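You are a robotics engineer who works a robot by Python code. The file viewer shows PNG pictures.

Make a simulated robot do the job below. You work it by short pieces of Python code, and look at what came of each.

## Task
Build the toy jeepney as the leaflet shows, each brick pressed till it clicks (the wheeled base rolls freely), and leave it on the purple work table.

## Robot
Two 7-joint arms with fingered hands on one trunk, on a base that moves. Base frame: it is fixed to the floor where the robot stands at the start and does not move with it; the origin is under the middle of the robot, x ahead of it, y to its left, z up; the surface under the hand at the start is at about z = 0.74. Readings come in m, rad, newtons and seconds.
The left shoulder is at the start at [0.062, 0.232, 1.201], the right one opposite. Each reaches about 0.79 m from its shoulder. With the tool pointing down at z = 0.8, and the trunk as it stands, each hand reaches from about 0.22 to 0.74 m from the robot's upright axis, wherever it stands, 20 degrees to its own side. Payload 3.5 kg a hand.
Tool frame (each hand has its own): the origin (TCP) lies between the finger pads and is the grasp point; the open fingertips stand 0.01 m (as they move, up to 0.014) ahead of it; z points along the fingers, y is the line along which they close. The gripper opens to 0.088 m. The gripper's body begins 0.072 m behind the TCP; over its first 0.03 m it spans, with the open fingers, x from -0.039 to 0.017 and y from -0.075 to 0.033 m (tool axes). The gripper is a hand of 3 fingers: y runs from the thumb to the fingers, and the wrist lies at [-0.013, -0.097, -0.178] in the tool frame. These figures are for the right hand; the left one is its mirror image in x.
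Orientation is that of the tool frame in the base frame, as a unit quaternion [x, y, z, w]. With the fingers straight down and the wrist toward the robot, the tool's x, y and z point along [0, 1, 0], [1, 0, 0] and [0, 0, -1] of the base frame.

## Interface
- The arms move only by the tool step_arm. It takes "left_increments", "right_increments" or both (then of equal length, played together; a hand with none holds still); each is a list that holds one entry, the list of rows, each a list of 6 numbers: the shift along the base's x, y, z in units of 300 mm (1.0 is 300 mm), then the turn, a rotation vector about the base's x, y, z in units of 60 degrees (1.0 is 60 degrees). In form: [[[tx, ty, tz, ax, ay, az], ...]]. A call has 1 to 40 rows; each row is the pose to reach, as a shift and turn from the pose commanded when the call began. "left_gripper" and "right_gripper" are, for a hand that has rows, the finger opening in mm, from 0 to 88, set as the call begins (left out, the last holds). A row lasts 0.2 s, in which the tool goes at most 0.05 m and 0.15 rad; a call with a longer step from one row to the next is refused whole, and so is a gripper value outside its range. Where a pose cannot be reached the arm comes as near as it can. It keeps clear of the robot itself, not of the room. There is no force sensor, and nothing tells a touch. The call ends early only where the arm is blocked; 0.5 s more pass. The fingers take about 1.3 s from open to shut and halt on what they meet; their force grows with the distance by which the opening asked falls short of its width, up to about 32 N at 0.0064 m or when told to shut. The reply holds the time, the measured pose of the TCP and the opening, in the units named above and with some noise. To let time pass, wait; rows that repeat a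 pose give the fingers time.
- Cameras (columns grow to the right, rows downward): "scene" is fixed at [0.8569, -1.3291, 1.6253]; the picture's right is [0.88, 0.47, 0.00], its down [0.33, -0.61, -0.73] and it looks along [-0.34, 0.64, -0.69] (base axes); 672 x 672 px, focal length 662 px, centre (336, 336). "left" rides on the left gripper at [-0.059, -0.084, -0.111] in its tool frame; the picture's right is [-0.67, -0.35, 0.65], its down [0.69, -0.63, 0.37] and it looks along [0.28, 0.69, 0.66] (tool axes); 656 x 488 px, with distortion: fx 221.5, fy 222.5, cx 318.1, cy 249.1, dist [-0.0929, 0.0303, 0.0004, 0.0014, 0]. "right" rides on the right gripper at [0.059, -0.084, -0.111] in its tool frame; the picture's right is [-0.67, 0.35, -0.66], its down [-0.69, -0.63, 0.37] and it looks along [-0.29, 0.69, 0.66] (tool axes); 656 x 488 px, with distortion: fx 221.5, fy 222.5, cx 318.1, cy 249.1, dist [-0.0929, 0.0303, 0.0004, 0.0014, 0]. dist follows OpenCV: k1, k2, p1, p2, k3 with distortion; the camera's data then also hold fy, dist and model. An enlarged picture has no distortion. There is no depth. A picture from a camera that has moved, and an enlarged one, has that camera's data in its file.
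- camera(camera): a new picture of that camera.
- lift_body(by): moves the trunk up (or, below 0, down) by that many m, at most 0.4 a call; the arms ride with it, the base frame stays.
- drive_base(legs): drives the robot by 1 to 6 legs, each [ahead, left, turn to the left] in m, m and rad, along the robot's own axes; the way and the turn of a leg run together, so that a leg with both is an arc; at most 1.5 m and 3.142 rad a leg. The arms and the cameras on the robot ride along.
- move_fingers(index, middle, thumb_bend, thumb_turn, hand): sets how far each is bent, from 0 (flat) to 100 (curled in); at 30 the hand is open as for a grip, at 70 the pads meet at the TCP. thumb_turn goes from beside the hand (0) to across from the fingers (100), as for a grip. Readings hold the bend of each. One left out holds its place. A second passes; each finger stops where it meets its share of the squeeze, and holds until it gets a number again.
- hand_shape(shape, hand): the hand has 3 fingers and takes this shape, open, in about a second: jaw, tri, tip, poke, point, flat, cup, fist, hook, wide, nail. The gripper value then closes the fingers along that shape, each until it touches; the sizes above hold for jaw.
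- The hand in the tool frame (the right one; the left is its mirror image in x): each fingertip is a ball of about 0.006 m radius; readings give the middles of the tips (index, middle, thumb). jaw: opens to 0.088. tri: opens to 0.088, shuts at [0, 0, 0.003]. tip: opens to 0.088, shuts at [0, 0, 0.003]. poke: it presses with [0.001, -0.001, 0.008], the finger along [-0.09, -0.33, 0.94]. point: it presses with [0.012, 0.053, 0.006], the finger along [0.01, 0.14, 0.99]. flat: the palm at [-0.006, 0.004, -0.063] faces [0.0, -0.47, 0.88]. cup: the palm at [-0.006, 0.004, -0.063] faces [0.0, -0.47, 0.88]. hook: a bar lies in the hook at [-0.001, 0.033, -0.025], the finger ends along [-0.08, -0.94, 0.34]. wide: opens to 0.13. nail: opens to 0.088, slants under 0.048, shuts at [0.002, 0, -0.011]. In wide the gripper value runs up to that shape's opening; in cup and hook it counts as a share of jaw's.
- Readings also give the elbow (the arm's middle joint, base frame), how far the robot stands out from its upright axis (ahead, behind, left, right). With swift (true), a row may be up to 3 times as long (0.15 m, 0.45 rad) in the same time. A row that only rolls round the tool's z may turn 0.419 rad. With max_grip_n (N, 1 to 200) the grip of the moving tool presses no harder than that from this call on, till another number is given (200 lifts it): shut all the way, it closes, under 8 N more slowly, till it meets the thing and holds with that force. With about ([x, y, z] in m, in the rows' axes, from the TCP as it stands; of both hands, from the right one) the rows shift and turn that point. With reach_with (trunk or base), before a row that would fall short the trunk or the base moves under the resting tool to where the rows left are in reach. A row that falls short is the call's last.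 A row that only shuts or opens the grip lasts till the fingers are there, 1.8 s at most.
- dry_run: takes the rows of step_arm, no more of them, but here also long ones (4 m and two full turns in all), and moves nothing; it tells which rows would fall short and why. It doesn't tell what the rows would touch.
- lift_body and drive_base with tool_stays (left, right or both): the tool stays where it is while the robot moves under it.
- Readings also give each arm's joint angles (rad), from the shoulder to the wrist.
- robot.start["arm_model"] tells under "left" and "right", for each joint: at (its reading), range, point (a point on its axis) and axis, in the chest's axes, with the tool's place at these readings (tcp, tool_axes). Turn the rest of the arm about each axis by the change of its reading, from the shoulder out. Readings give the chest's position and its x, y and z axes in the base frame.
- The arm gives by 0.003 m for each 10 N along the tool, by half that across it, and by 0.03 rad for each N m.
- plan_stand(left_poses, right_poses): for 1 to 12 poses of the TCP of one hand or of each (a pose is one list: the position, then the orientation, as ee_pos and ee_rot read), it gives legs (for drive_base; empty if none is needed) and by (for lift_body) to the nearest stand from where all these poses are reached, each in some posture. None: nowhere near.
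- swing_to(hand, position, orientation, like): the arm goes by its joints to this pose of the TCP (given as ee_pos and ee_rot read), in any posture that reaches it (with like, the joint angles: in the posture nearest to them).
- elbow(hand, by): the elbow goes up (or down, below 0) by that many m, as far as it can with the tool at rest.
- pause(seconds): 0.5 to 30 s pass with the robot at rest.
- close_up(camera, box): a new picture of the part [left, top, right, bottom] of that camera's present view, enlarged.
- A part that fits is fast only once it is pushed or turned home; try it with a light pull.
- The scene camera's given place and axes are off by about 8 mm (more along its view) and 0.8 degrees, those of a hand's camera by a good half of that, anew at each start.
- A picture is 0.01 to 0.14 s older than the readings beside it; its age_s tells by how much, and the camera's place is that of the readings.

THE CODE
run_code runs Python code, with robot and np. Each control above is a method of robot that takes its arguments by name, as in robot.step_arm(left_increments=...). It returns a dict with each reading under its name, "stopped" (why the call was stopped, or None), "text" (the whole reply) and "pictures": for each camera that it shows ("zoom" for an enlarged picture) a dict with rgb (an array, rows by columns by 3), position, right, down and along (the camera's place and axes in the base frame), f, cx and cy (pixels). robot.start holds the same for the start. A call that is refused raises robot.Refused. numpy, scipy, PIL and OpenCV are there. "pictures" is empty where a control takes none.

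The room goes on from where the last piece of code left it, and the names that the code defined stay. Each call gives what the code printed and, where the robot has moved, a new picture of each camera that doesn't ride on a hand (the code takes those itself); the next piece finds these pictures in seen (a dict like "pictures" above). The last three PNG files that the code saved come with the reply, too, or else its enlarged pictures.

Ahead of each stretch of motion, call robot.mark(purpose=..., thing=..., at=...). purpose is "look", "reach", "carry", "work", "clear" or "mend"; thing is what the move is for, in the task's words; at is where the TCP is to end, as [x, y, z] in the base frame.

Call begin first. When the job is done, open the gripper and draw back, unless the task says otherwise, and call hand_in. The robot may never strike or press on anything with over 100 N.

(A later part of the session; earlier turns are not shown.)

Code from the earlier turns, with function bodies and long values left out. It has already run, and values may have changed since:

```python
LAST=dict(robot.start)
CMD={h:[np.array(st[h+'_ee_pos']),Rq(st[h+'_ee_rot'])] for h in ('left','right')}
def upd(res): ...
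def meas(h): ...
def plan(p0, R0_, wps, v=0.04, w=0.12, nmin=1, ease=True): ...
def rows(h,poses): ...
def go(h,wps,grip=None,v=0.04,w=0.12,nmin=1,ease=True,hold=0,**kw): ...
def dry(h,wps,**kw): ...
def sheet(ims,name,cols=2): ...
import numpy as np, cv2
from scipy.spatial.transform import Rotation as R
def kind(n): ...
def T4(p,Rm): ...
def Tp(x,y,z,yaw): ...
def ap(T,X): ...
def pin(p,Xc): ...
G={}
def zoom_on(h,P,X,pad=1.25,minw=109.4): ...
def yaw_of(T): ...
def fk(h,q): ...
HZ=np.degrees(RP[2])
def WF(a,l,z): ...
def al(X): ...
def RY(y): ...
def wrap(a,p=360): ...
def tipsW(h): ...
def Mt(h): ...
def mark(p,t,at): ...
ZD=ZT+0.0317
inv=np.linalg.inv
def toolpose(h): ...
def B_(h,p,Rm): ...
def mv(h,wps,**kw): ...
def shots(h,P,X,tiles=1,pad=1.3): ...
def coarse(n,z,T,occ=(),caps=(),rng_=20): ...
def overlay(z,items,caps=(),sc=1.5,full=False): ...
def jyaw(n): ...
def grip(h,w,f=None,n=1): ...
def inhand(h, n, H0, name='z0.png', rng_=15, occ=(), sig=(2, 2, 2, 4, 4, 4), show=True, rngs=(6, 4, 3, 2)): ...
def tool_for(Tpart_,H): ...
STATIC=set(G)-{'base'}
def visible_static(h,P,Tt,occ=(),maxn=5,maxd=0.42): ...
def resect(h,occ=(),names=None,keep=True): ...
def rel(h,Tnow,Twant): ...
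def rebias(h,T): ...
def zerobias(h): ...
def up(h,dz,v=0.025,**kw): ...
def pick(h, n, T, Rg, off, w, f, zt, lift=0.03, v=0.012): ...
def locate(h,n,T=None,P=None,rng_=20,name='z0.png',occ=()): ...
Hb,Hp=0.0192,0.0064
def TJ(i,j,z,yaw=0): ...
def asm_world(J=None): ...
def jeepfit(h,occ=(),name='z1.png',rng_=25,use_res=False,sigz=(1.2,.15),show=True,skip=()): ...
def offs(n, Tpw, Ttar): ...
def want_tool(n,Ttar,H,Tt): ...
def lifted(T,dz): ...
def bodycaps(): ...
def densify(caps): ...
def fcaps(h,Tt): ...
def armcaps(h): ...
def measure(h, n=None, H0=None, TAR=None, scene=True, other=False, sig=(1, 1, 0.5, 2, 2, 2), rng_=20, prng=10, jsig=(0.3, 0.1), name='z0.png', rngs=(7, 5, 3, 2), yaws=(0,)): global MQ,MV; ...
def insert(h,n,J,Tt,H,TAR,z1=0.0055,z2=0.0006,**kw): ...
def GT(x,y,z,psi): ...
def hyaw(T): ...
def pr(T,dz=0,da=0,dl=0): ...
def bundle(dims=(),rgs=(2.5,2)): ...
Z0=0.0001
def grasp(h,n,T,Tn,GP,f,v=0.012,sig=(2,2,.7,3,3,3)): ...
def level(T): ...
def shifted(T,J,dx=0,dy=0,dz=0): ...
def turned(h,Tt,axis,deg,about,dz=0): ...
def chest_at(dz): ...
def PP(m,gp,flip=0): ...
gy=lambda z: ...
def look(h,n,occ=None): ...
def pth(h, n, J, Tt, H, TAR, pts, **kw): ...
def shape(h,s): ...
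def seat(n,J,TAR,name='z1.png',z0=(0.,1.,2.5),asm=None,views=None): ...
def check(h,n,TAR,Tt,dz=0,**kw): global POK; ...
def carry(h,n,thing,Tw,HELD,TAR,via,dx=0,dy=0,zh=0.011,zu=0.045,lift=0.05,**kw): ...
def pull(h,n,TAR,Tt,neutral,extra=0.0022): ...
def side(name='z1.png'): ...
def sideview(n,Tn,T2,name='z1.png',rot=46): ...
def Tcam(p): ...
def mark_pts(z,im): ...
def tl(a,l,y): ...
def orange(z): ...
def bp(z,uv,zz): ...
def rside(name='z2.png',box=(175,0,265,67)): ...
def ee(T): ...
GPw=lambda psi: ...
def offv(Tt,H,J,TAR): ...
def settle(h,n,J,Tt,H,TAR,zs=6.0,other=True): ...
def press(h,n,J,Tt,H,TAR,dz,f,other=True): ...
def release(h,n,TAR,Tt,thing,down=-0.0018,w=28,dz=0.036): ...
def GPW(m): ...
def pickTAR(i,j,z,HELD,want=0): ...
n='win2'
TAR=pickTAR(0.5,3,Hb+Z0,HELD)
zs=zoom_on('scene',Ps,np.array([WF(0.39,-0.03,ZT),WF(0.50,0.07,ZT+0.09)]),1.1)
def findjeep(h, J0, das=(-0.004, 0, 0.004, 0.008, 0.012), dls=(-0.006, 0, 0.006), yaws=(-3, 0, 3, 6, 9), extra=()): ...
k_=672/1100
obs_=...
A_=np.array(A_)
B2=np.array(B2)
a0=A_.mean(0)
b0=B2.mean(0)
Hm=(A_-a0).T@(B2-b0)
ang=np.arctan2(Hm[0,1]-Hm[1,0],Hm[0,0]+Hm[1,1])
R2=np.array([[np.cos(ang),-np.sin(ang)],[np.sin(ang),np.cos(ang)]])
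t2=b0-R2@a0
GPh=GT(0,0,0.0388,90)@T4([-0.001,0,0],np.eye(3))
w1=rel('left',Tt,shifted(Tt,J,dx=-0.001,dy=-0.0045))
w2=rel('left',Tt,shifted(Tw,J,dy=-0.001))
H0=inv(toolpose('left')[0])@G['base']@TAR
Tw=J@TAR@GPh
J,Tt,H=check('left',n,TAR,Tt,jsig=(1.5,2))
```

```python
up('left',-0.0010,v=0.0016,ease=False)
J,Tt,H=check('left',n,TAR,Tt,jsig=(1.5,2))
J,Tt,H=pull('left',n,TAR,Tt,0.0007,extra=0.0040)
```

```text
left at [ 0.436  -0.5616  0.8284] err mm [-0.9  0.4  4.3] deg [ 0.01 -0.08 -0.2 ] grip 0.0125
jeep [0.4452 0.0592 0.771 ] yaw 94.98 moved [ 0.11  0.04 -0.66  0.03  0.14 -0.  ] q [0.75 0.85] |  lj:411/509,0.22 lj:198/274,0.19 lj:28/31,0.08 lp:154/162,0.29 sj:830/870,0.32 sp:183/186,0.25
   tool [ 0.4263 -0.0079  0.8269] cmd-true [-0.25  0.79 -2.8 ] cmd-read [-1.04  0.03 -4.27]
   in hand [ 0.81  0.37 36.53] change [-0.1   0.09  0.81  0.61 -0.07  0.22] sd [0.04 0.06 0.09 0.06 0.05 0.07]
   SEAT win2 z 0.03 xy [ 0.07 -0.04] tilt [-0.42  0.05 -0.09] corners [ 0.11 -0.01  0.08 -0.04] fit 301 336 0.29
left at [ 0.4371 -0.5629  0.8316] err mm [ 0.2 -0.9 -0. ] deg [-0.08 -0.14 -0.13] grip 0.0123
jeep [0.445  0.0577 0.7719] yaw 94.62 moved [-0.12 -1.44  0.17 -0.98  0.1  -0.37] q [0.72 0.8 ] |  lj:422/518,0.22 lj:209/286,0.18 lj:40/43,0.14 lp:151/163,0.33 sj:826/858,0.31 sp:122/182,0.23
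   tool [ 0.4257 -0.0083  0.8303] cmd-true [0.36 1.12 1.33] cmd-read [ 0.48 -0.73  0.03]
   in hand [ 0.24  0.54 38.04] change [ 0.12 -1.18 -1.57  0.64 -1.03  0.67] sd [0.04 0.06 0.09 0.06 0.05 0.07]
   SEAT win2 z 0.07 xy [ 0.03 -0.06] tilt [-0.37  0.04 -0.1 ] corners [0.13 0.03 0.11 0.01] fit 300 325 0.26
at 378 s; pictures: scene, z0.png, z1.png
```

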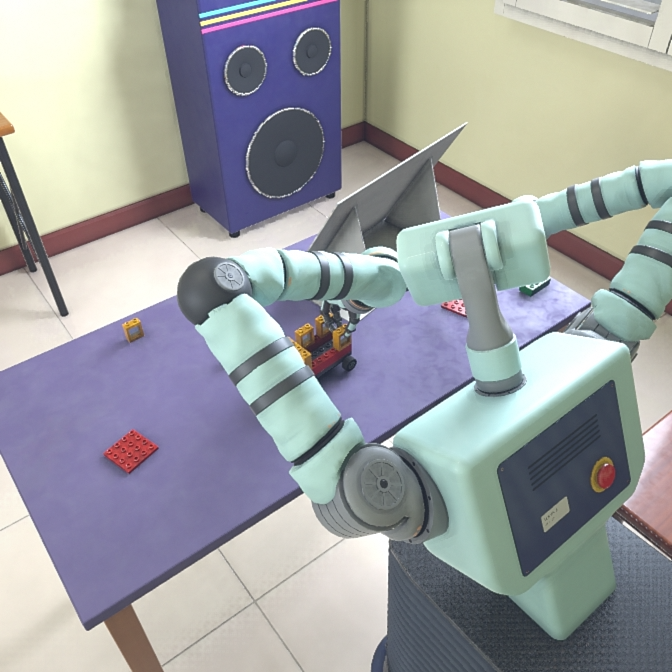

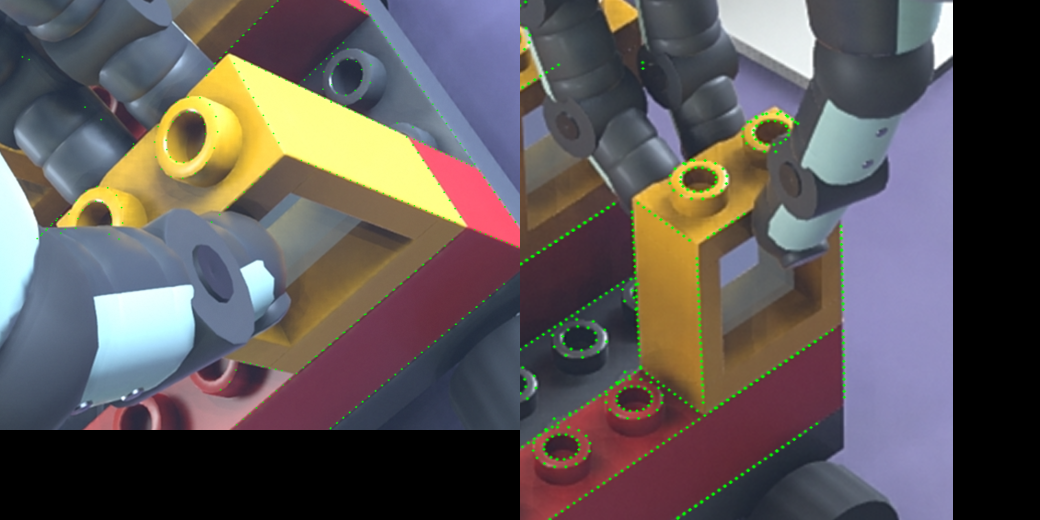

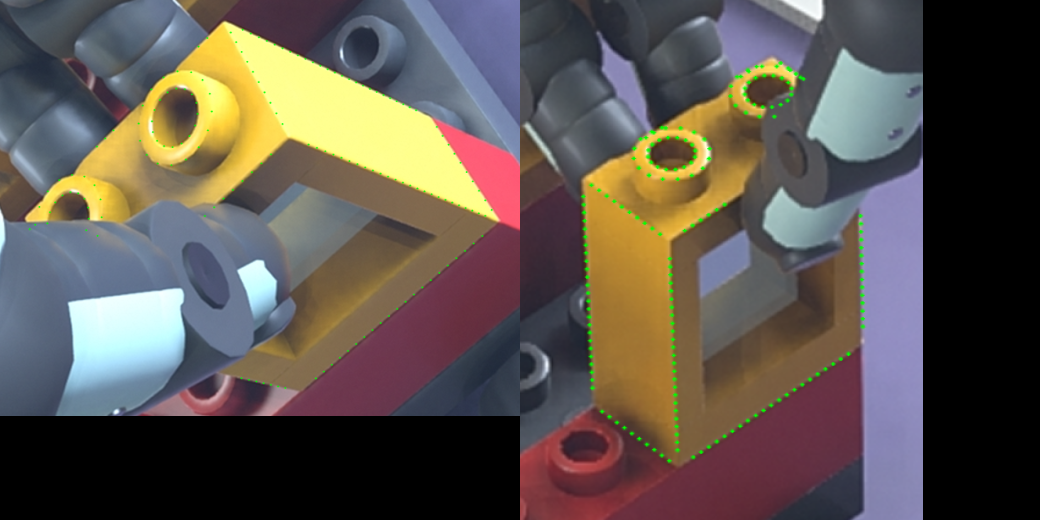

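```python
release('left',n,TAR,Tt,'window',down=-0.002,dz=0.038,w=26)
J,Tt,_=measure('left',None,None,None,other=False,name='z1.png')
n='win1'; GP=GPW(n); GP[2,3]=0.0395; Tg=G[n]@GP
wps=[(WF(0.53,0.09,0.868),RY(3)),pr(Tg,0.05,-0.03,-0.02),pr(Tg,0.026)]
t=dry('left',wps+[pr(Tg)]); assert 'every' in t,t
mark('reach','window',Tg[:3,3])
mv('left',wps,v=0.035)
T,Tn=look('left',n)
print((inv(Tn)@T)[:3,3].round(4))
```

```text
left at [ 0.4369 -0.5614  0.8287] err mm [-0.   0.6 -0.9] deg [-0.08 -0.14 -0.13] grip 0.0123
grip 0.026 tips [[-0.0052, 0.0188, 0.0029], [0.0098, 0.0184, 0.0033], [-0.0001, -0.02, 0.0018]] bend [59.0, 58.0, 59.0, 100.0] t 379.9
left at [ 0.4356 -0.5622  0.8674] err mm [-1.3 -0.2 -0.2] deg [-0.08 -0.14 -0.13] grip 0.0261
jeep [0.4442 0.0591 0.7716] yaw 94.43 moved [-0.85  1.35 -0.13  0.01  0.18 -0.19] q [0.85 1.  ] |  lj:904/948,0.38 lj:794/831,0.38 lj:305/322,0.42 sj:1075/1101,0.33
   tool [ 0.4258 -0.0073  0.8673] cmd-true [0.2  0.21 0.33] cmd-read [-1.17 -0.68  0.23]
left at [ 0.0373 -0.6837  0.8056] err mm [-1.6  0.7 -0.4] deg [0.19 0.13 0.07] grip 0.0261
   true [0.7444 0.263  0.8057] miss mm [1.  0.6 0.3] [0.22 0.07 0.04] elbow [0.37 0.35 0.97] q [ 2.1  0.9 -1.5  0.8  1.8 -1.2  0.8]
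win1 at [0.7448 0.2639 0.74  ] yaw -88.85 moved mm [1.4 0.5] -0.26 fit [170.     0.34   0.96]
resect ['win1'] res [0.22] sd [0.22 0.18 0.13 0.05 0.06 0.07]
   true [0.7434 0.2625 0.8052] | cam-true [1.1 0.4 0.5] | read-true [ 1.9 -0.2  0.4] | cmd-true [ 0.1 -0.2  0.7] rot [-0.07 -0.01  0.17]
win1 at [0.7435 0.2634 0.74  ] yaw -88.73 moved mm [ 0. -0.] -0.14 fit [176.     0.21   0.94]
[ 0.0008 -0.0001  0.0653]
at 384 s; pictures: scene, z1.png, z0.png
```

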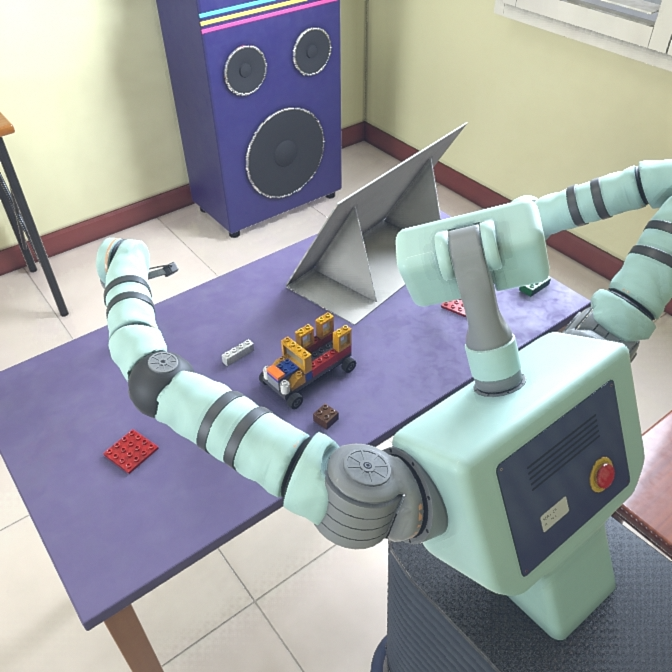

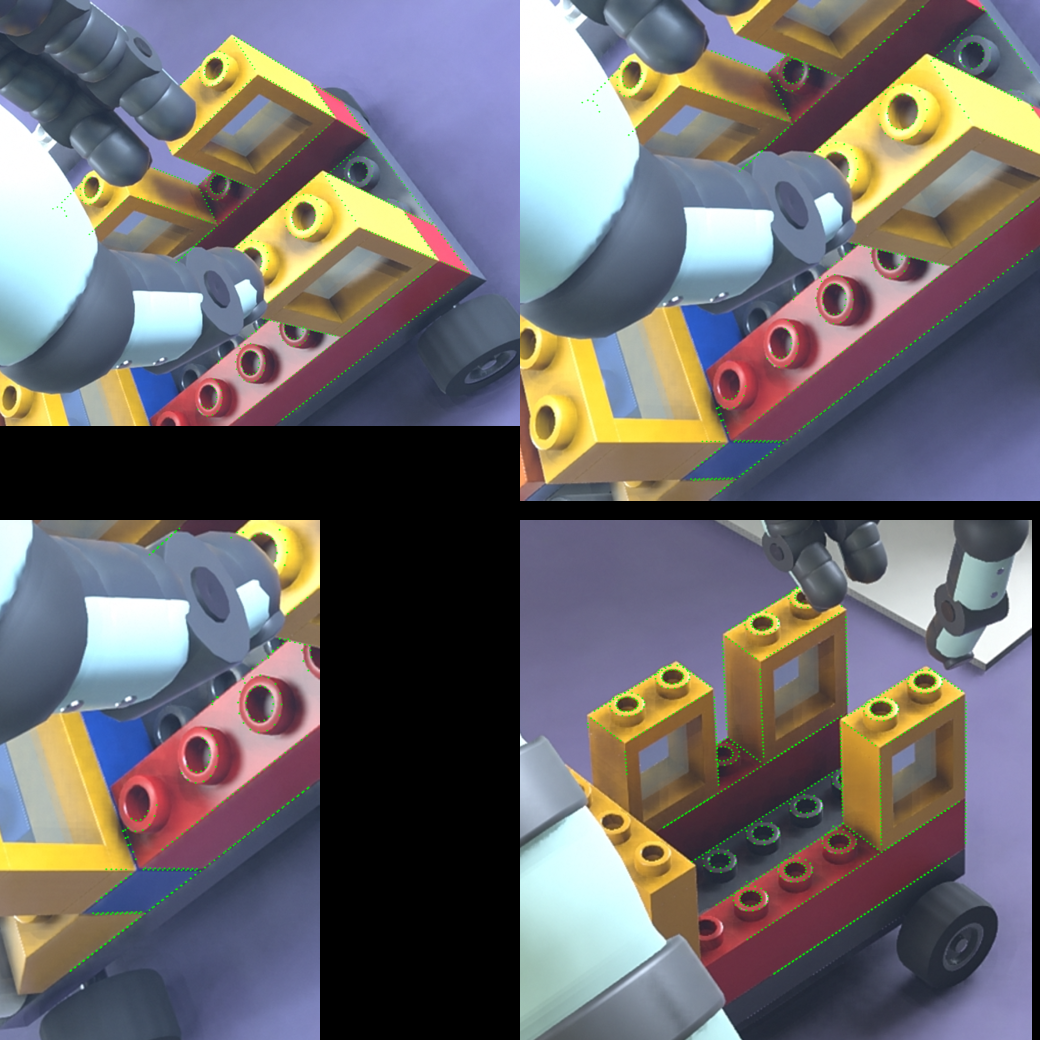

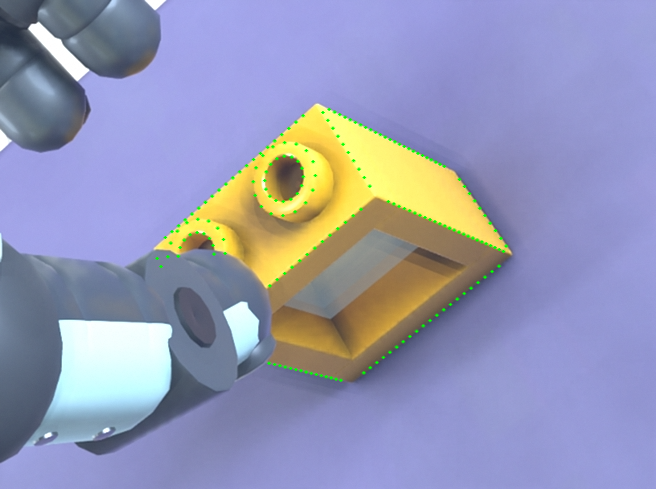

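```python
Tw,HELD=grasp('left',n,T,Tn,GP,10)
print('tips in part',(ap(inv(HELD),np.array(LAST['left_fingertips']))*1e3).round(1),HELD[:3,3])
assert 0.006<LAST['left_grip_width']<0.016 and 0.036<HELD[2,3]<0.0402
TAR=pickTAR(3.5,3,Hb+Z0,HELD)
via=[(WF(0.58,0.14,0.886),RY(3))]
J,Tt,H=carry('left',n,'window',Tw,HELD,TAR,via,dx=0,dy=0,zh=0.010,zu=0.057,lift=0.035)
print('tips in part',(ap(inv(H),np.array(LAST['left_fingertips']))*1e3).round(1))
```

```text
left at [ 0.0391 -0.6837  0.7803] err mm [0.2 0.5 0.1] deg [ 0.14  0.05 -0.  ] grip 0.0261
grip 0.0123 tips [[-0.0041, 0.0119, 0.0034], [0.0092, 0.0112, 0.0035], [0.0001, -0.0114, 0.0018]] bend [65.0, 66.0, 64.0, 100.0] t 387.5
win1 in hand: change mm/deg [-0.18  0.37  0.28  1.24 -0.14 -3.97] sd [0.05 0.08 0.13 0.07 0.06 0.08] fit 160 0.28 0.89
tips in part [[  5.7  10.8  36.6]
 [ -7.6  11.   36.5]
 [ -0.1 -12.2  37.7]] [ 0.00075582 -0.00004609  0.03977444]
place yaw 0.5
left at [ 0.4217 -0.6069  0.8416] err mm [-1.4  0.9  0.3] deg [-0.05  0.06  0.1 ] grip 0.0123
   true [0.4191 0.0393 0.8405] miss mm [-1.6 -1.  -0.2] [-0.06  0.15  0.08] elbow [0.32 0.33 1.11] q [ 2.6  1.  -1.7  2.3  1.9 -1.6  2.4]
jeep [0.4438 0.0592 0.7717] yaw 94.54 moved [-0.34  0.16  0.01  0.05  0.13  0.11] q [0.77 0.8 ] |  lj:790/869,0.35 lj:749/848,0.34 lj:271/333,0.34 lp:150/163,0.25 sj:1125/1213,0.29 sp:176/183,0.20
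   tool [0.4206 0.0401 0.841 ] cmd-true [0.09 0.27 0.24] cmd-read [-1.65  0.27 -0.34]
   in hand [ 0.15 -0.41 39.36] change [-0.47 -0.38 -0.41 -0.05 -0.45  0.9 ] sd [0.03 0.04 0.07 0.05 0.05 0.07]
   >> win1 off mm [ 0.94 -0.12 10.62] deg [ 0.4  -0.47 -0.88]
tips in part [[  5.2  11.3  36.2]
 [ -8.1  11.3  36.2]
 [  0.2 -13.7  36.9]]
at 392 s; pictures: scene, z0.png, z1.png
```

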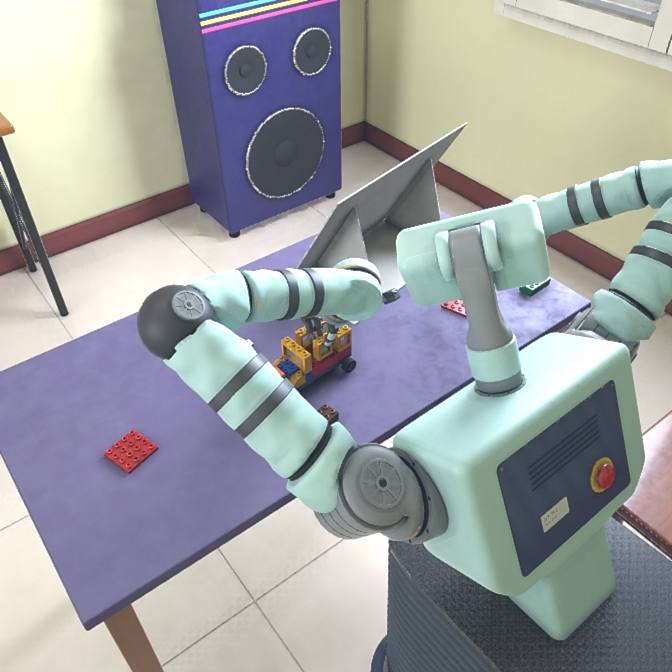

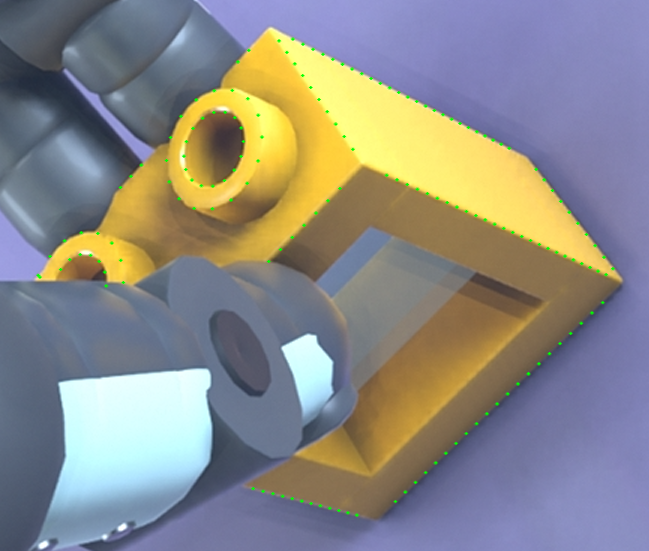

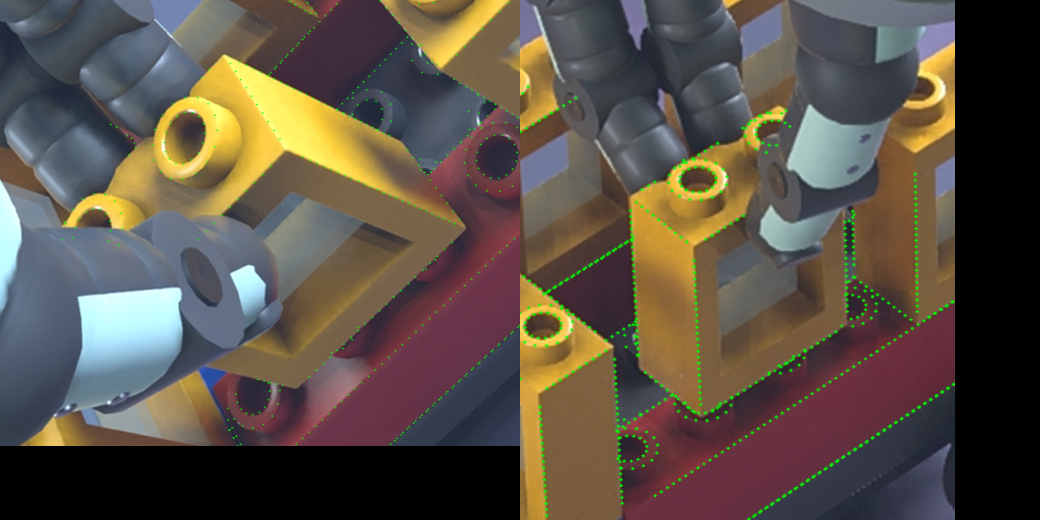

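```python
J,Tt,H=settle('left',n,J,Tt,H,TAR,zs=5.9,other=False)
print('tips in part',(ap(inv(H),np.array(LAST['left_fingertips']))*1e3).round(1))
```

```text
grip 0.0123 q [ 2.6   0.97 -1.7   2.25  1.87 -1.63  2.37]
jeep [0.4441 0.0593 0.7717] yaw 94.53 moved [ 0.27  0.03 -0.04  0.03  0.13 -0.01] q [0.8  0.85] |  lj:777/859,0.38 lj:778/872,0.36 lj:313/379,0.30 lp:150/169,0.22 sj:1075/1136,0.29 sp:171/184,0.19
   tool [0.4206 0.0404 0.8368] cmd-true [ 0.43  0.64 -0.21] cmd-read [-0.6   0.79 -1.26]
   in hand [ 0.17 -0.41 39.4 ] change [ 0.    0.    0.03  0.01  0.06 -0.04] sd [0.03 0.04 0.07 0.05 0.05 0.07]
   >> win1 off mm [ 0.39 -0.67  6.36] deg [-0.04 -0.   -0.34]
grip 0.0123 q [ 2.6   0.96 -1.7   2.26  1.86 -1.64  2.39]
jeep [0.444  0.0595 0.7717] yaw 94.53 moved [-0.12  0.22  0.04  0.02  0.12  0.  ] q [0.78 0.83] |  lj:786/862,0.38 lj:741/852,0.34 lj:280/350,0.30 lp:153/163,0.22 sj:1034/1105,0.30 sp:172/185,0.16
   tool [0.4203 0.0407 0.833 ] cmd-true [ 1.32  0.73 -0.98] cmd-read [-0.29  0.89 -1.72]
   in hand [ 0.47  0.34 38.79] change [ 0.26  0.39 -0.61 -1.09  0.13  0.21] sd [0.03 0.04 0.07 0.05 0.05 0.07]
   >> win1 off mm [-0.02 -0.07  3.11] deg [ 1.04  0.11 -0.07]
tips in part [[  5.4  11.2  35.4]
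 [ -8.5  11.   36. ]
 [  0.5 -13.7  36.6]]
at 394 s; pictures: scene, z0.png, z1.png
```

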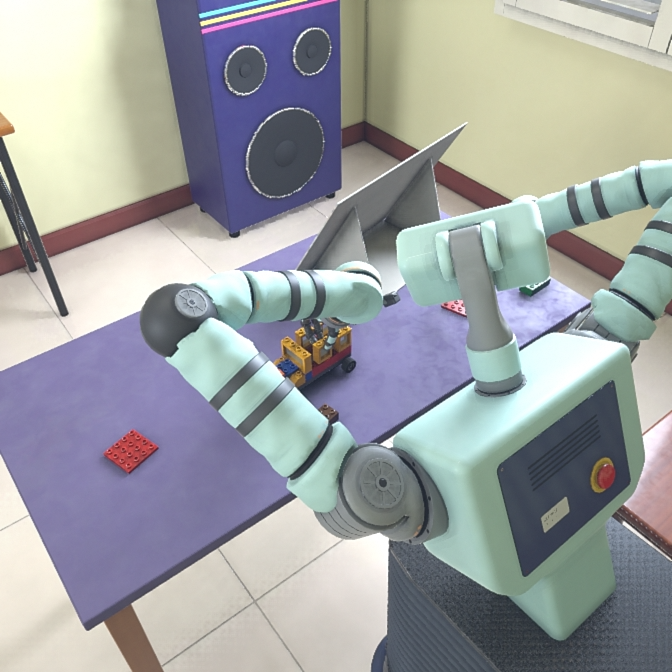

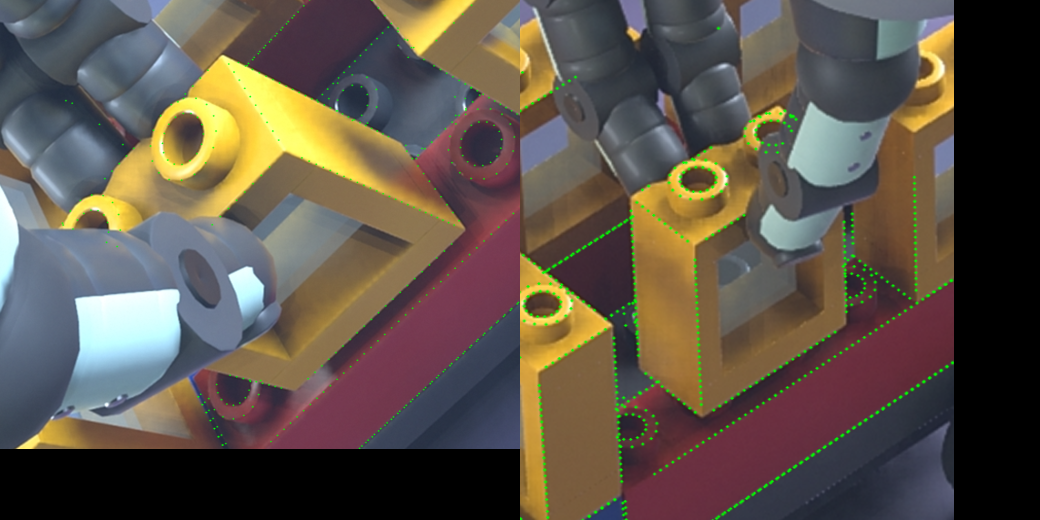

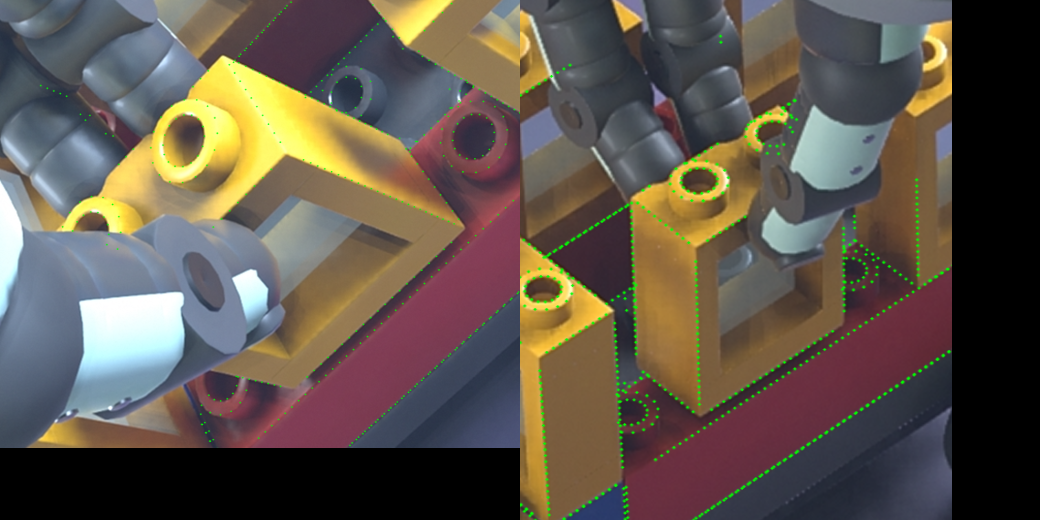

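```python
mark('work','window',Tt[:3,3]-[0,0,0.003])
J,Tt,H=press('left',n,J,Tt,H,TAR,-0.0075,15,other=False)
print('tips in part',(ap(inv(H),np.array(LAST['left_fingertips']))*1e3).round(1))
o=offv(Tt,H,J,TAR); assert o[2]<0.35,o
J,Tt,H=pull('left',n,TAR,Tt,0.0004,extra=0.0048)
```

```text
left at [ 0.4214 -0.6075  0.8278] err mm [0.  0.8 3.3] deg [-0.03  0.26 -0.03] grip 0.0112
jeep [0.4442 0.0597 0.7713] yaw 94.51 moved [ 0.2   0.18 -0.37  0.02  0.22 -0.02] q [0.76 0.87] |  lj:756/859,0.36 lj:684/816,0.31 lj:253/318,0.30 lp:149/159,0.25 sj:1026/1111,0.29 sp:172/182,0.16
   tool [0.4213 0.0409 0.828 ] cmd-true [ 0.81  0.61 -3.53] cmd-read [-0.3   0.77 -3.31]
   in hand [ 0.58 -0.11 37.28] change [-0.1  -0.35 -0.63  0.    0.15  0.42] sd [0.03 0.04 0.07 0.05 0.05 0.07]
   SEAT win1 z 0.03 xy [-0.04 -0.04] tilt [ 0.3   0.04 -0.23] corners [ 0.    0.09 -0.02  0.06] fit 292 318 0.2
tips in part [[  7.2   9.2  34.3]
 [ -9.1   9.9  33.8]
 [  0.8 -12.   35.7]]
left at [ 0.4223 -0.6093  0.8327] err mm [ 0.9 -1.  -0.5] deg [-0.16  0.03 -0.03] grip 0.0109
jeep [0.443  0.0584 0.7726] yaw 92.78 moved [-1.24 -1.27  0.86 -0.62  1.21 -1.73] q [0.74 0.85] |  lj:787/885,0.37 lj:706/834,0.30 lj:272/340,0.31 lp:151/164,0.25 sj:1056/1131,0.30 sp:166/176,0.16
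   tool [0.4207 0.0408 0.8318] cmd-true [1.44 0.73 1.41] cmd-read [ 1.24 -0.52  0.52]
   in hand [ 0.31 -0.72 39.23] change [ 0.47 -1.14 -2.32  1.25 -0.44  2.07] sd [0.03 0.04 0.07 0.05 0.05 0.07]
   SEAT win1 z 0.03 xy [-0.03 -0.04] tilt [ 0.02  0.08 -0.19] corners [0.05 0.06 0.01 0.01] fit 294 317 0.19
at 397 s; pictures: scene, z0.png, z1.png
```

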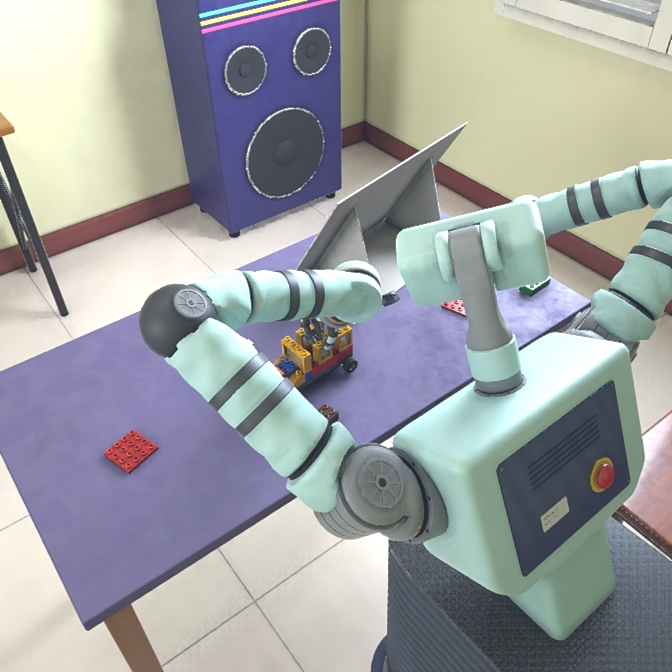

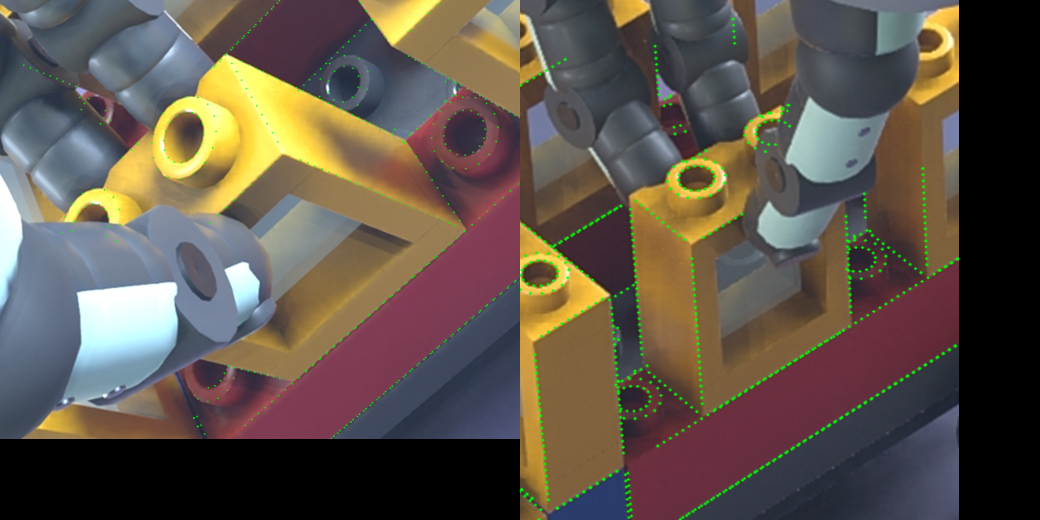

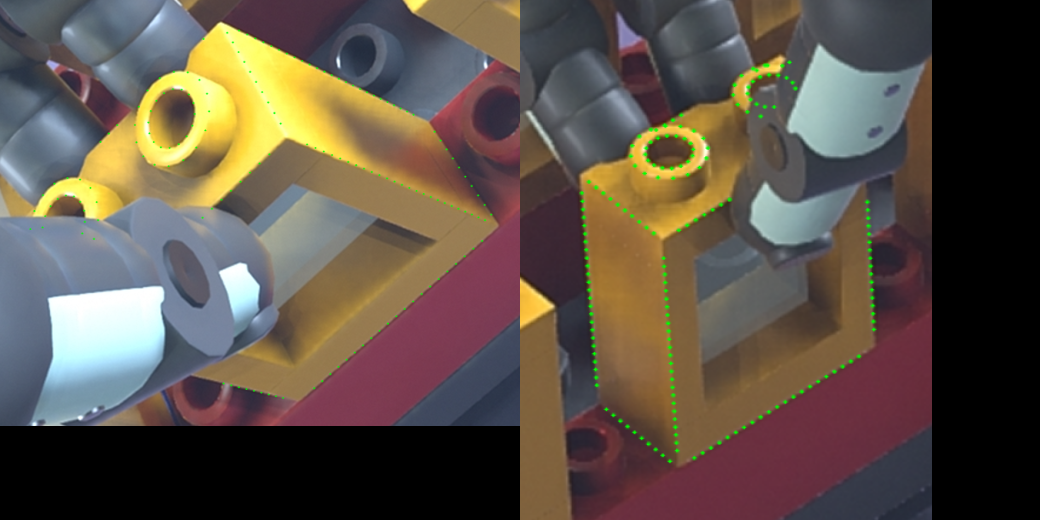

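```python
release('left',n,TAR,Tt,'window',down=-0.0022,dz=0.038,w=26)
r=measure('left',None,None,None)
```

```text
left at [ 0.422  -0.6088  0.8314] err mm [ 0.6 -0.5  0.4] deg [-0.07  0.1  -0.03] grip 0.0108
grip 0.0271 tips [[-0.0057, 0.0193, 0.0029], [0.0099, 0.0192, 0.0022], [0.0012, -0.0203, 0.0014]] bend [59.0, 58.0, 59.0, 100.0] t 398.9
left at [ 0.4219 -0.6076  0.8689] err mm [ 0.5  0.7 -0.1] deg [-0.07  0.1  -0.03] grip 0.0272
jeep [0.443  0.059  0.7716] yaw 93.63 moved [ 0.04  0.57 -0.1  -0.    0.12  0.85] q [0.83 1.  ] |  lj:1188/1253,0.34 lj:1251/1343,0.33 lj:784/858,0.36 sj:1693/1795,0.30
   tool [0.4214 0.0402 0.8689] cmd-true [0.7  1.34 0.14] cmd-read [0.2  0.88 0.12]
at 400 s; pictures: scene, z0.png
```

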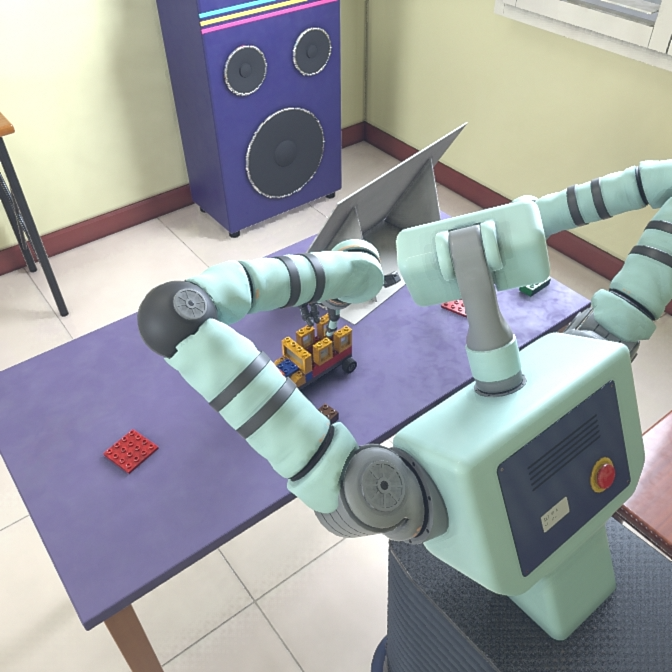

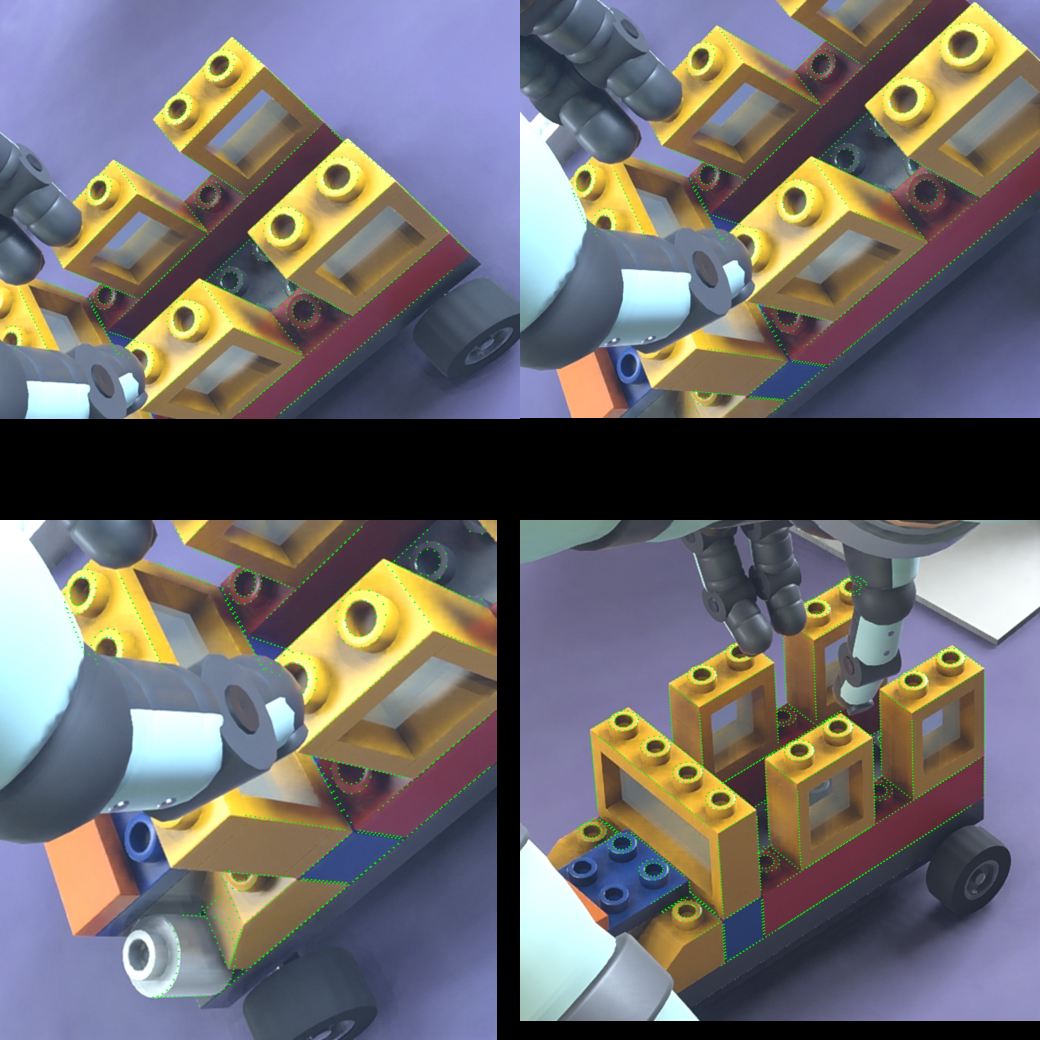

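```python
for m in ('rpl1','rpl2','green','brown','white'): print(m,al(G[m][:3,3]).round(4),round(wrap(np.degrees(yaw_of(G[m]))-HZ),1),kind(m))
for psi in (0,90,180,270):
    print(psi,round(hyaw(G['rpl1']@GT(0,0,0.0098,psi)),1),round(hyaw(G['rpl2']@GT(0,0,0.0098,psi)),1))
print(LAST['right_fingertips'],LAST['right_grip_width'],np.round(LAST['right_joint angles'],2),np.round(LAST['left_joint angles'],2))
print(STATIC)
am=robot.start['arm_model']
print([j['range'] for j in am['right']['joints']] if 'joints' in am['right'] else am['right'].keys())
```

```text
rpl1 [0.4874 0.3928 0.74  ] -164.6 (4, 4, 'p')
rpl2 [ 0.4109 -0.3092  0.74  ] -72.2 (4, 4, 'p')
green [ 0.3538 -0.4704  0.74  ] -88.0 (4, 2, 'b')
brown [0.339 0.097 0.74 ] -78.7 (2, 2, 'b')
white [0.5698 0.1323 0.74  ] -85.4 (4, 1, 'b')
0 -164.6 -72.2
90 -74.6 17.8
180 15.4 107.8
270 105.4 -162.2
[[0.0036, 0.0201, 0.004], [-0.0105, 0.0195, 0.0042], [0.0003, -0.0209, 0.0025]] 0.027 [ 0.78  2.37 -0.48  2.37  1.83 -0.47  0.67] [ 2.66  0.99 -1.67  2.2   1.98 -1.66  2.3 ]
{'white', 'rpl2', 'green', 'rpl1'}
dict_keys(['at', 'range', 'point', 'axis', 'slides', 'tcp', 'tool_axes', 'A', 'Pt', 'rg', 'Rt'])
at 400 s; pictures: none, as the robot has not moved
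```

```python
print(np.round(am['right']['rg'],2)); print(np.round(am['left']['rg'],2))
GPr=GT(0,0,0.0098,90); GPl=GT(0,0,0.0098,180)
Twr=G['rpl2']@GPr; Twl=G['rpl1']@GPl
Z3=3*Hb+Z0
def pick4(i,j,z,HELD,want): return min([TJ(i,j,z,y) for y in (0,90,180,270)],key=lambda T_:abs(wrap(hyaw(G['base']@T_@inv(HELD))-want)))
TR=pick4(1.5,1.5,Z3,inv(GPr),0); TL=pick4(5.5,1.5,Z3,inv(GPl),0)
Tpr=G['base']@TR@GPr; Tpl=G['base']@TL@GPl
print(al(Tpr[:3,3]),hyaw(Tpr),al(Tpl[:3,3]),hyaw(Tpl))
print(dry('right',[pr(Twr,0.012),pr(Twr),pr(Twr,0.06),(WF(0.41,-0.1,0.875),RY(8)),pr(Tpr,0.03),pr(Tpr)]))
print(dry('left',[(WF(0.45,0.2,0.875),RY(8)),pr(Twl,0.05),pr(Twl),pr(Twl,0.06),pr(Tpl,0.04),pr(Tpl)]))
TR9=pick4(1.5,1.5,Z3,inv(GPr),90); Tpr9=G['base']@TR9@GPr
print(dry('right',[pr(Twr,0.012),pr(Twr),pr(Twr,0.06),(WF(0.40,-0.1,0.875),RY(60)),pr(Tpr9,0.03),pr(Tpr9)]))
GPg=GT(0,0,0.0175,90); Twg=G['green']@GPg; print(hyaw(Twg)); print(dry('right',[pr(Twg,0.06),pr(Twg)]))
print([ (k,LAST[k]) for k in LAST if 'chest' in k or 'trunk' in k])
```

```text
[[-1.15  2.97]
 [-0.4   2.57]
 [-2.57  2.57]
 [ 0.03  2.51]
 [-2.86  2.86]
 [-2.86  2.86]
 [-3.    3.  ]]
[[-1.15  2.97]
 [-0.4   2.57]
 [-2.57  2.57]
 [ 0.03  2.51]
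 [-2.86  2.86]
 [-2.86  2.86]
 [-3.    3.  ]]
[0.44603527 0.01105717 0.8392    ] 3.6277037109619243 [0.44198579 0.07492893 0.8392    ] 3.6277037109619243
right hand would fall short: row 5, 6 (row 5: the arm would meet the other arm; short by 0.054 m and 0.035 rad; the last pose is in reach with the trunk moved by 0.1 m; with reach_with the robot looks for a place from which the rows are in reach)
every row is in reach
every row is in reach
1.9940805922986158
every row is in reach
[('trunk travel left (down, up)', [-0.034, 0.42]), ('chest position', [0.7994, -0.7268, 0.9265]), ('chest axes', [[-0.8206, 0.3518, -0.4503], [-0.3945, -0.9189, 0.001], [-0.4134, 0.1785, 0.8929]])]
at 400 s; pictures: scene
```

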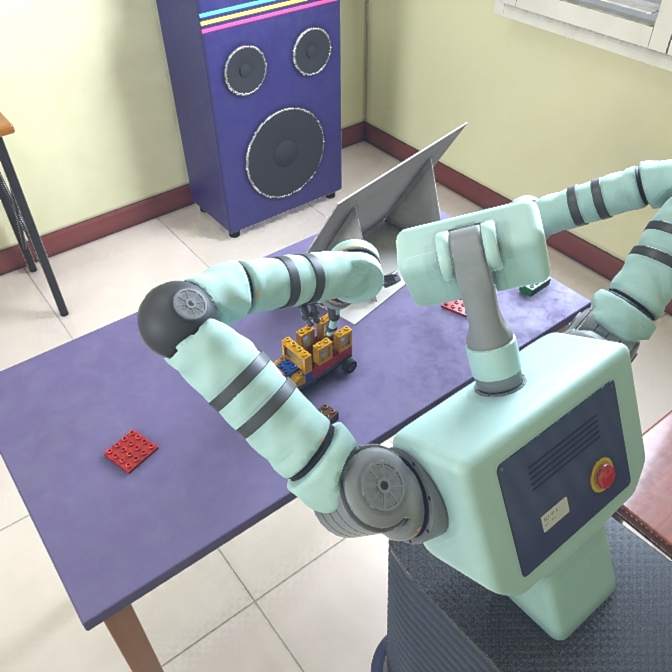

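```python
def go2(wl,wr,gl=None,gr=None,v=0.04,w=0.12,**kw):
    W={'left':wl,'right':wr}; n_=max(len(plan(*CMD[h],W[h],v,w)) for h in W); a={}; PS={}
    for h,g in (('left',gl),('right',gr)):
        ps=plan(*CMD[h],W[h],v,w,nmin=n_); PS[h]=ps; a[h+'_increments']=[rows(h,ps)]
        if g is not None: a[h+'_gripper']=float(g)
    res=upd(robot.step_arm(**a,**kw))
    if res.get('stopped'): print(res['text'])
    for h in W:
        CMD[h]=[PS[h][-1][0].copy(),PS[h][-1][1].copy()]; p,Rm=meas(h)
        print(h,al(p).round(4),'err',((p-CMD[h][0])*1e3).round(1),np.degrees(R.from_matrix(Rm@CMD[h][1].T).as_rotvec()).round(2),'grip',LAST[h+'_grip_width'],LAST[h+'_fingertips'],'q',np.round(LAST[h+'_joint angles'],1))
    return res
mark('reach','red 4x4 plates',Twr[:3,3])
go2([B_('left',WF(0.45,0.2,0.875),RY(8)),B_('left',*pr(Twl,0.05,-0.005,-0.02)),B_('left',*pr(Twl,0.016))],[B_('right',*pr(Twr,0.016))],76,76,v=0.035)
Tr_,Tnr=look('right','rpl2'); import shutil; shutil.copy('z0.png','z1.png')
Tl_,Tnl=look('left','rpl1')
```

```text
left [0.4867 0.3927 0.7661] err [ 0.6 -0.2 -0.2] [ 0.08 -0.09 -0.12] grip 0.076 [[-0.0054, 0.0441, 0.0037], [0.0093, 0.0437, 0.0024], [-0.0002, -0.045, 0.0029]] q [ 2.2  1.9 -1.8  2.1  1.5 -1.2  1.5]
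right [ 0.4125 -0.3081  0.7634] err [ 1.  -0.5 -0.9] [-0.09 -0.24 -0.12] grip 0.0765 [[0.005, 0.0438, 0.0026], [-0.0103, 0.0443, 0.0044], [-0.0001, -0.0449, 0.0036]] q [ 0.7  2.3 -0.4  2.4  1.6 -0.4  0.9]
rpl2 at [ 0.4108 -0.3092  0.74  ] yaw -72.31 moved mm [-0.1 -0. ] -0.08 fit [426.     0.35   0.97]
resect ['rpl2'] res [0.25] sd [0.21 0.24 0.27 0.1  0.1  0.07]
   true [ 0.4123 -0.3081  0.7628] | cam-true [ 0.2 -0.1 -0.4] | read-true [ 0.3 -0.   0.6] | cmd-true [ 1.4 -0.1  1.4] rot [-0.01 -0.01  0.03]
rpl2 at [ 0.4109 -0.3092  0.74  ] yaw -72.25 moved mm [-0.  0.] -0.02 fit [420.     0.23   0.93]
rpl1 at [0.4878 0.3921 0.74  ] yaw -164.52 moved mm [ 0.4 -0.6] 0.08 fit [425.     0.56   0.89]
resect ['rpl1'] res [0.17] sd [0.2  0.26 0.27 0.09 0.09 0.06]
   true [0.4857 0.3925 0.7659] | cam-true [ 0.9 -0.2 -1. ] | read-true [1.  0.2 0.2] | cmd-true [1.6 0.2 0.4] rot [-0.01 -0.03  0.02]
rpl1 at [0.4874 0.3928 0.74  ] yaw -164.6 moved mm [-0.  0.] -0.01 fit [431.     0.17   0.96]
at 404 s; pictures: scene, z1.png, z0.png
```

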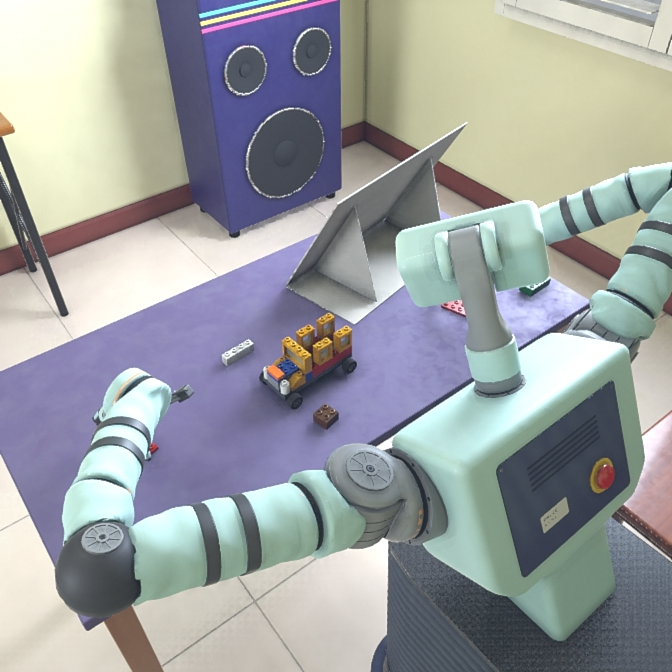

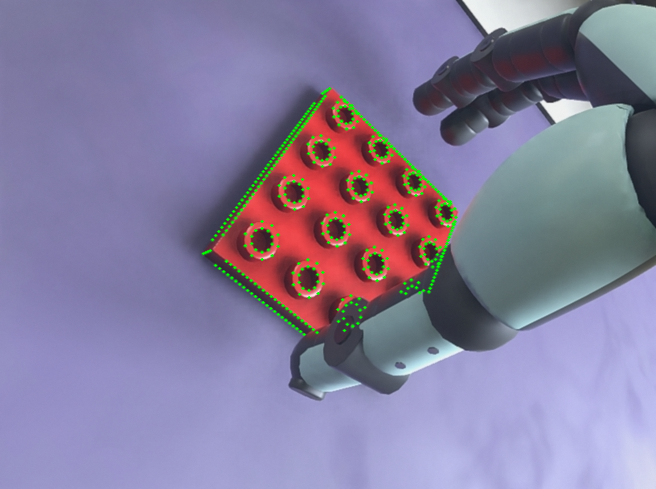

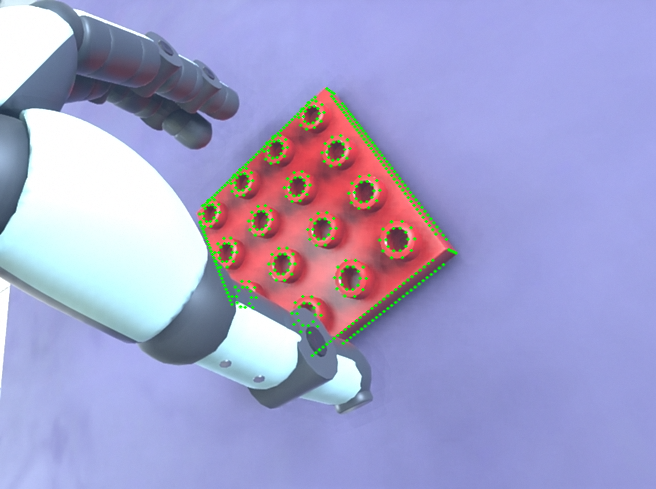

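```python
r=robot.camera(camera='right'); print([k for k in r.keys()])
def tipavg(h,k=8):
    A=[]
    for _ in range(k):
        r=robot.camera(camera=h)
        if h+'_fingertips' in r: A.append(r[h+'_fingertips'])
    A=np.array(A)*1e3; return A
A=tipavg('right',4); print(A.mean(0),A.std(0)) if len(A) else print('none')
Tt_,P_=toolpose('right')
X=tipsW('right')
ims=[]
for k in ([0,1],[2]):
    z=zoom_on('right',P_,np.r_[X[k]+.012,X[k]-.012],1.1); Xc=ap(inv(Mt('right')),np.array(LAST['right_fingertips'])); uv=pin(z,Xc); im=z['rgb'].copy()
    for u,c in zip(uv,Xc): cv2.circle(im,(int(u[0]),int(u[1])),int(z['f']*.006/c[2]),(255,0,0),1)
    ims.append(cv2.resize(im,None,fx=520/max(im.shape),fy=520/max(im.shape)))
sheet(ims,'z0.png',2)
```

```text
['stopped', 'text', 'taken', 'pictures']
none
at 404 s; pictures: z0.png
```

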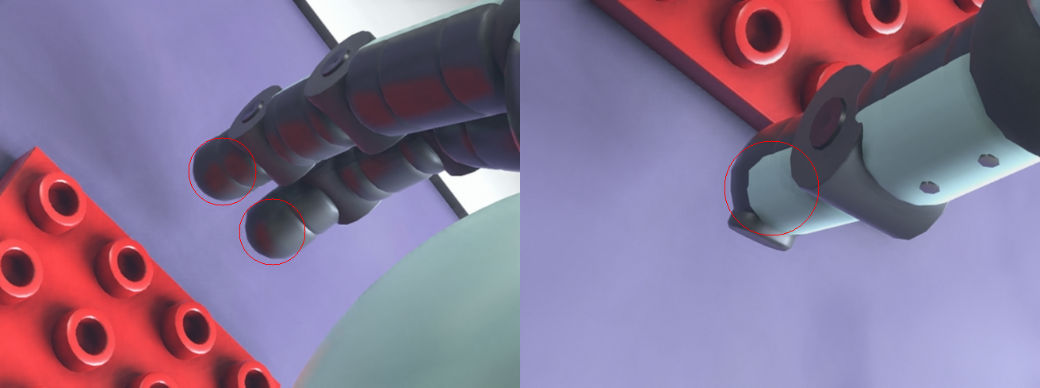

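```python
n='rpl2'; G[n]=Tnr; GPr=GT(0,0,0.0097,90); Twr=G[n]@GPr
mark('reach','red 4x4 plate',Twr[:3,3])
go('right',[rel('right',Tr_,Twr)],v=0.006,grip=71)
print(LAST['right_fingertips'],LAST['right_bend'])
Tr_,Tnr=look('right',n)
print('tips in plate frame mm',(ap(inv(Tnr)@Tr_,np.array(LAST['right_fingertips']))*1e3).round(1))
```

```text
right at [ 0.5691 -0.2894  0.7507] err mm [ 0.3  0.5 -0.4] deg [ 0.15 -0.28 -0.06] grip 0.0721
[[0.0052, 0.0417, 0.0028], [-0.0086, 0.0407, 0.0037], [0.0004, -0.043, 0.0031]] [37.0, 38.0, 37.0, 99.0]
rpl2 at [ 0.4108 -0.3093  0.74  ] yaw -72.31 moved mm [-0.  -0.1] -0.06 fit [375.     0.66   0.74]
resect ['rpl2'] res [0.24] sd [0.19 0.23 0.25 0.1  0.09 0.07]
   true [ 0.4096 -0.31    0.7499] | cam-true [ 1.2 -0.3 -1.5] | read-true [2.6 0.2 0.8] | cmd-true [2.6 0.8 1.2] rot [-0.04  0.01 -0.02]
rpl2 at [ 0.4109 -0.3092  0.74  ] yaw -72.19 moved mm [0. 0.] 0.05 fit [394.     0.22   0.98]
tips in plate frame mm [[ -4.7  40.2   7.1]
 [  9.1  39.2   6.3]
 [ -0.1 -44.5   6.8]]
at 405 s; pictures: scene, z0.png
```

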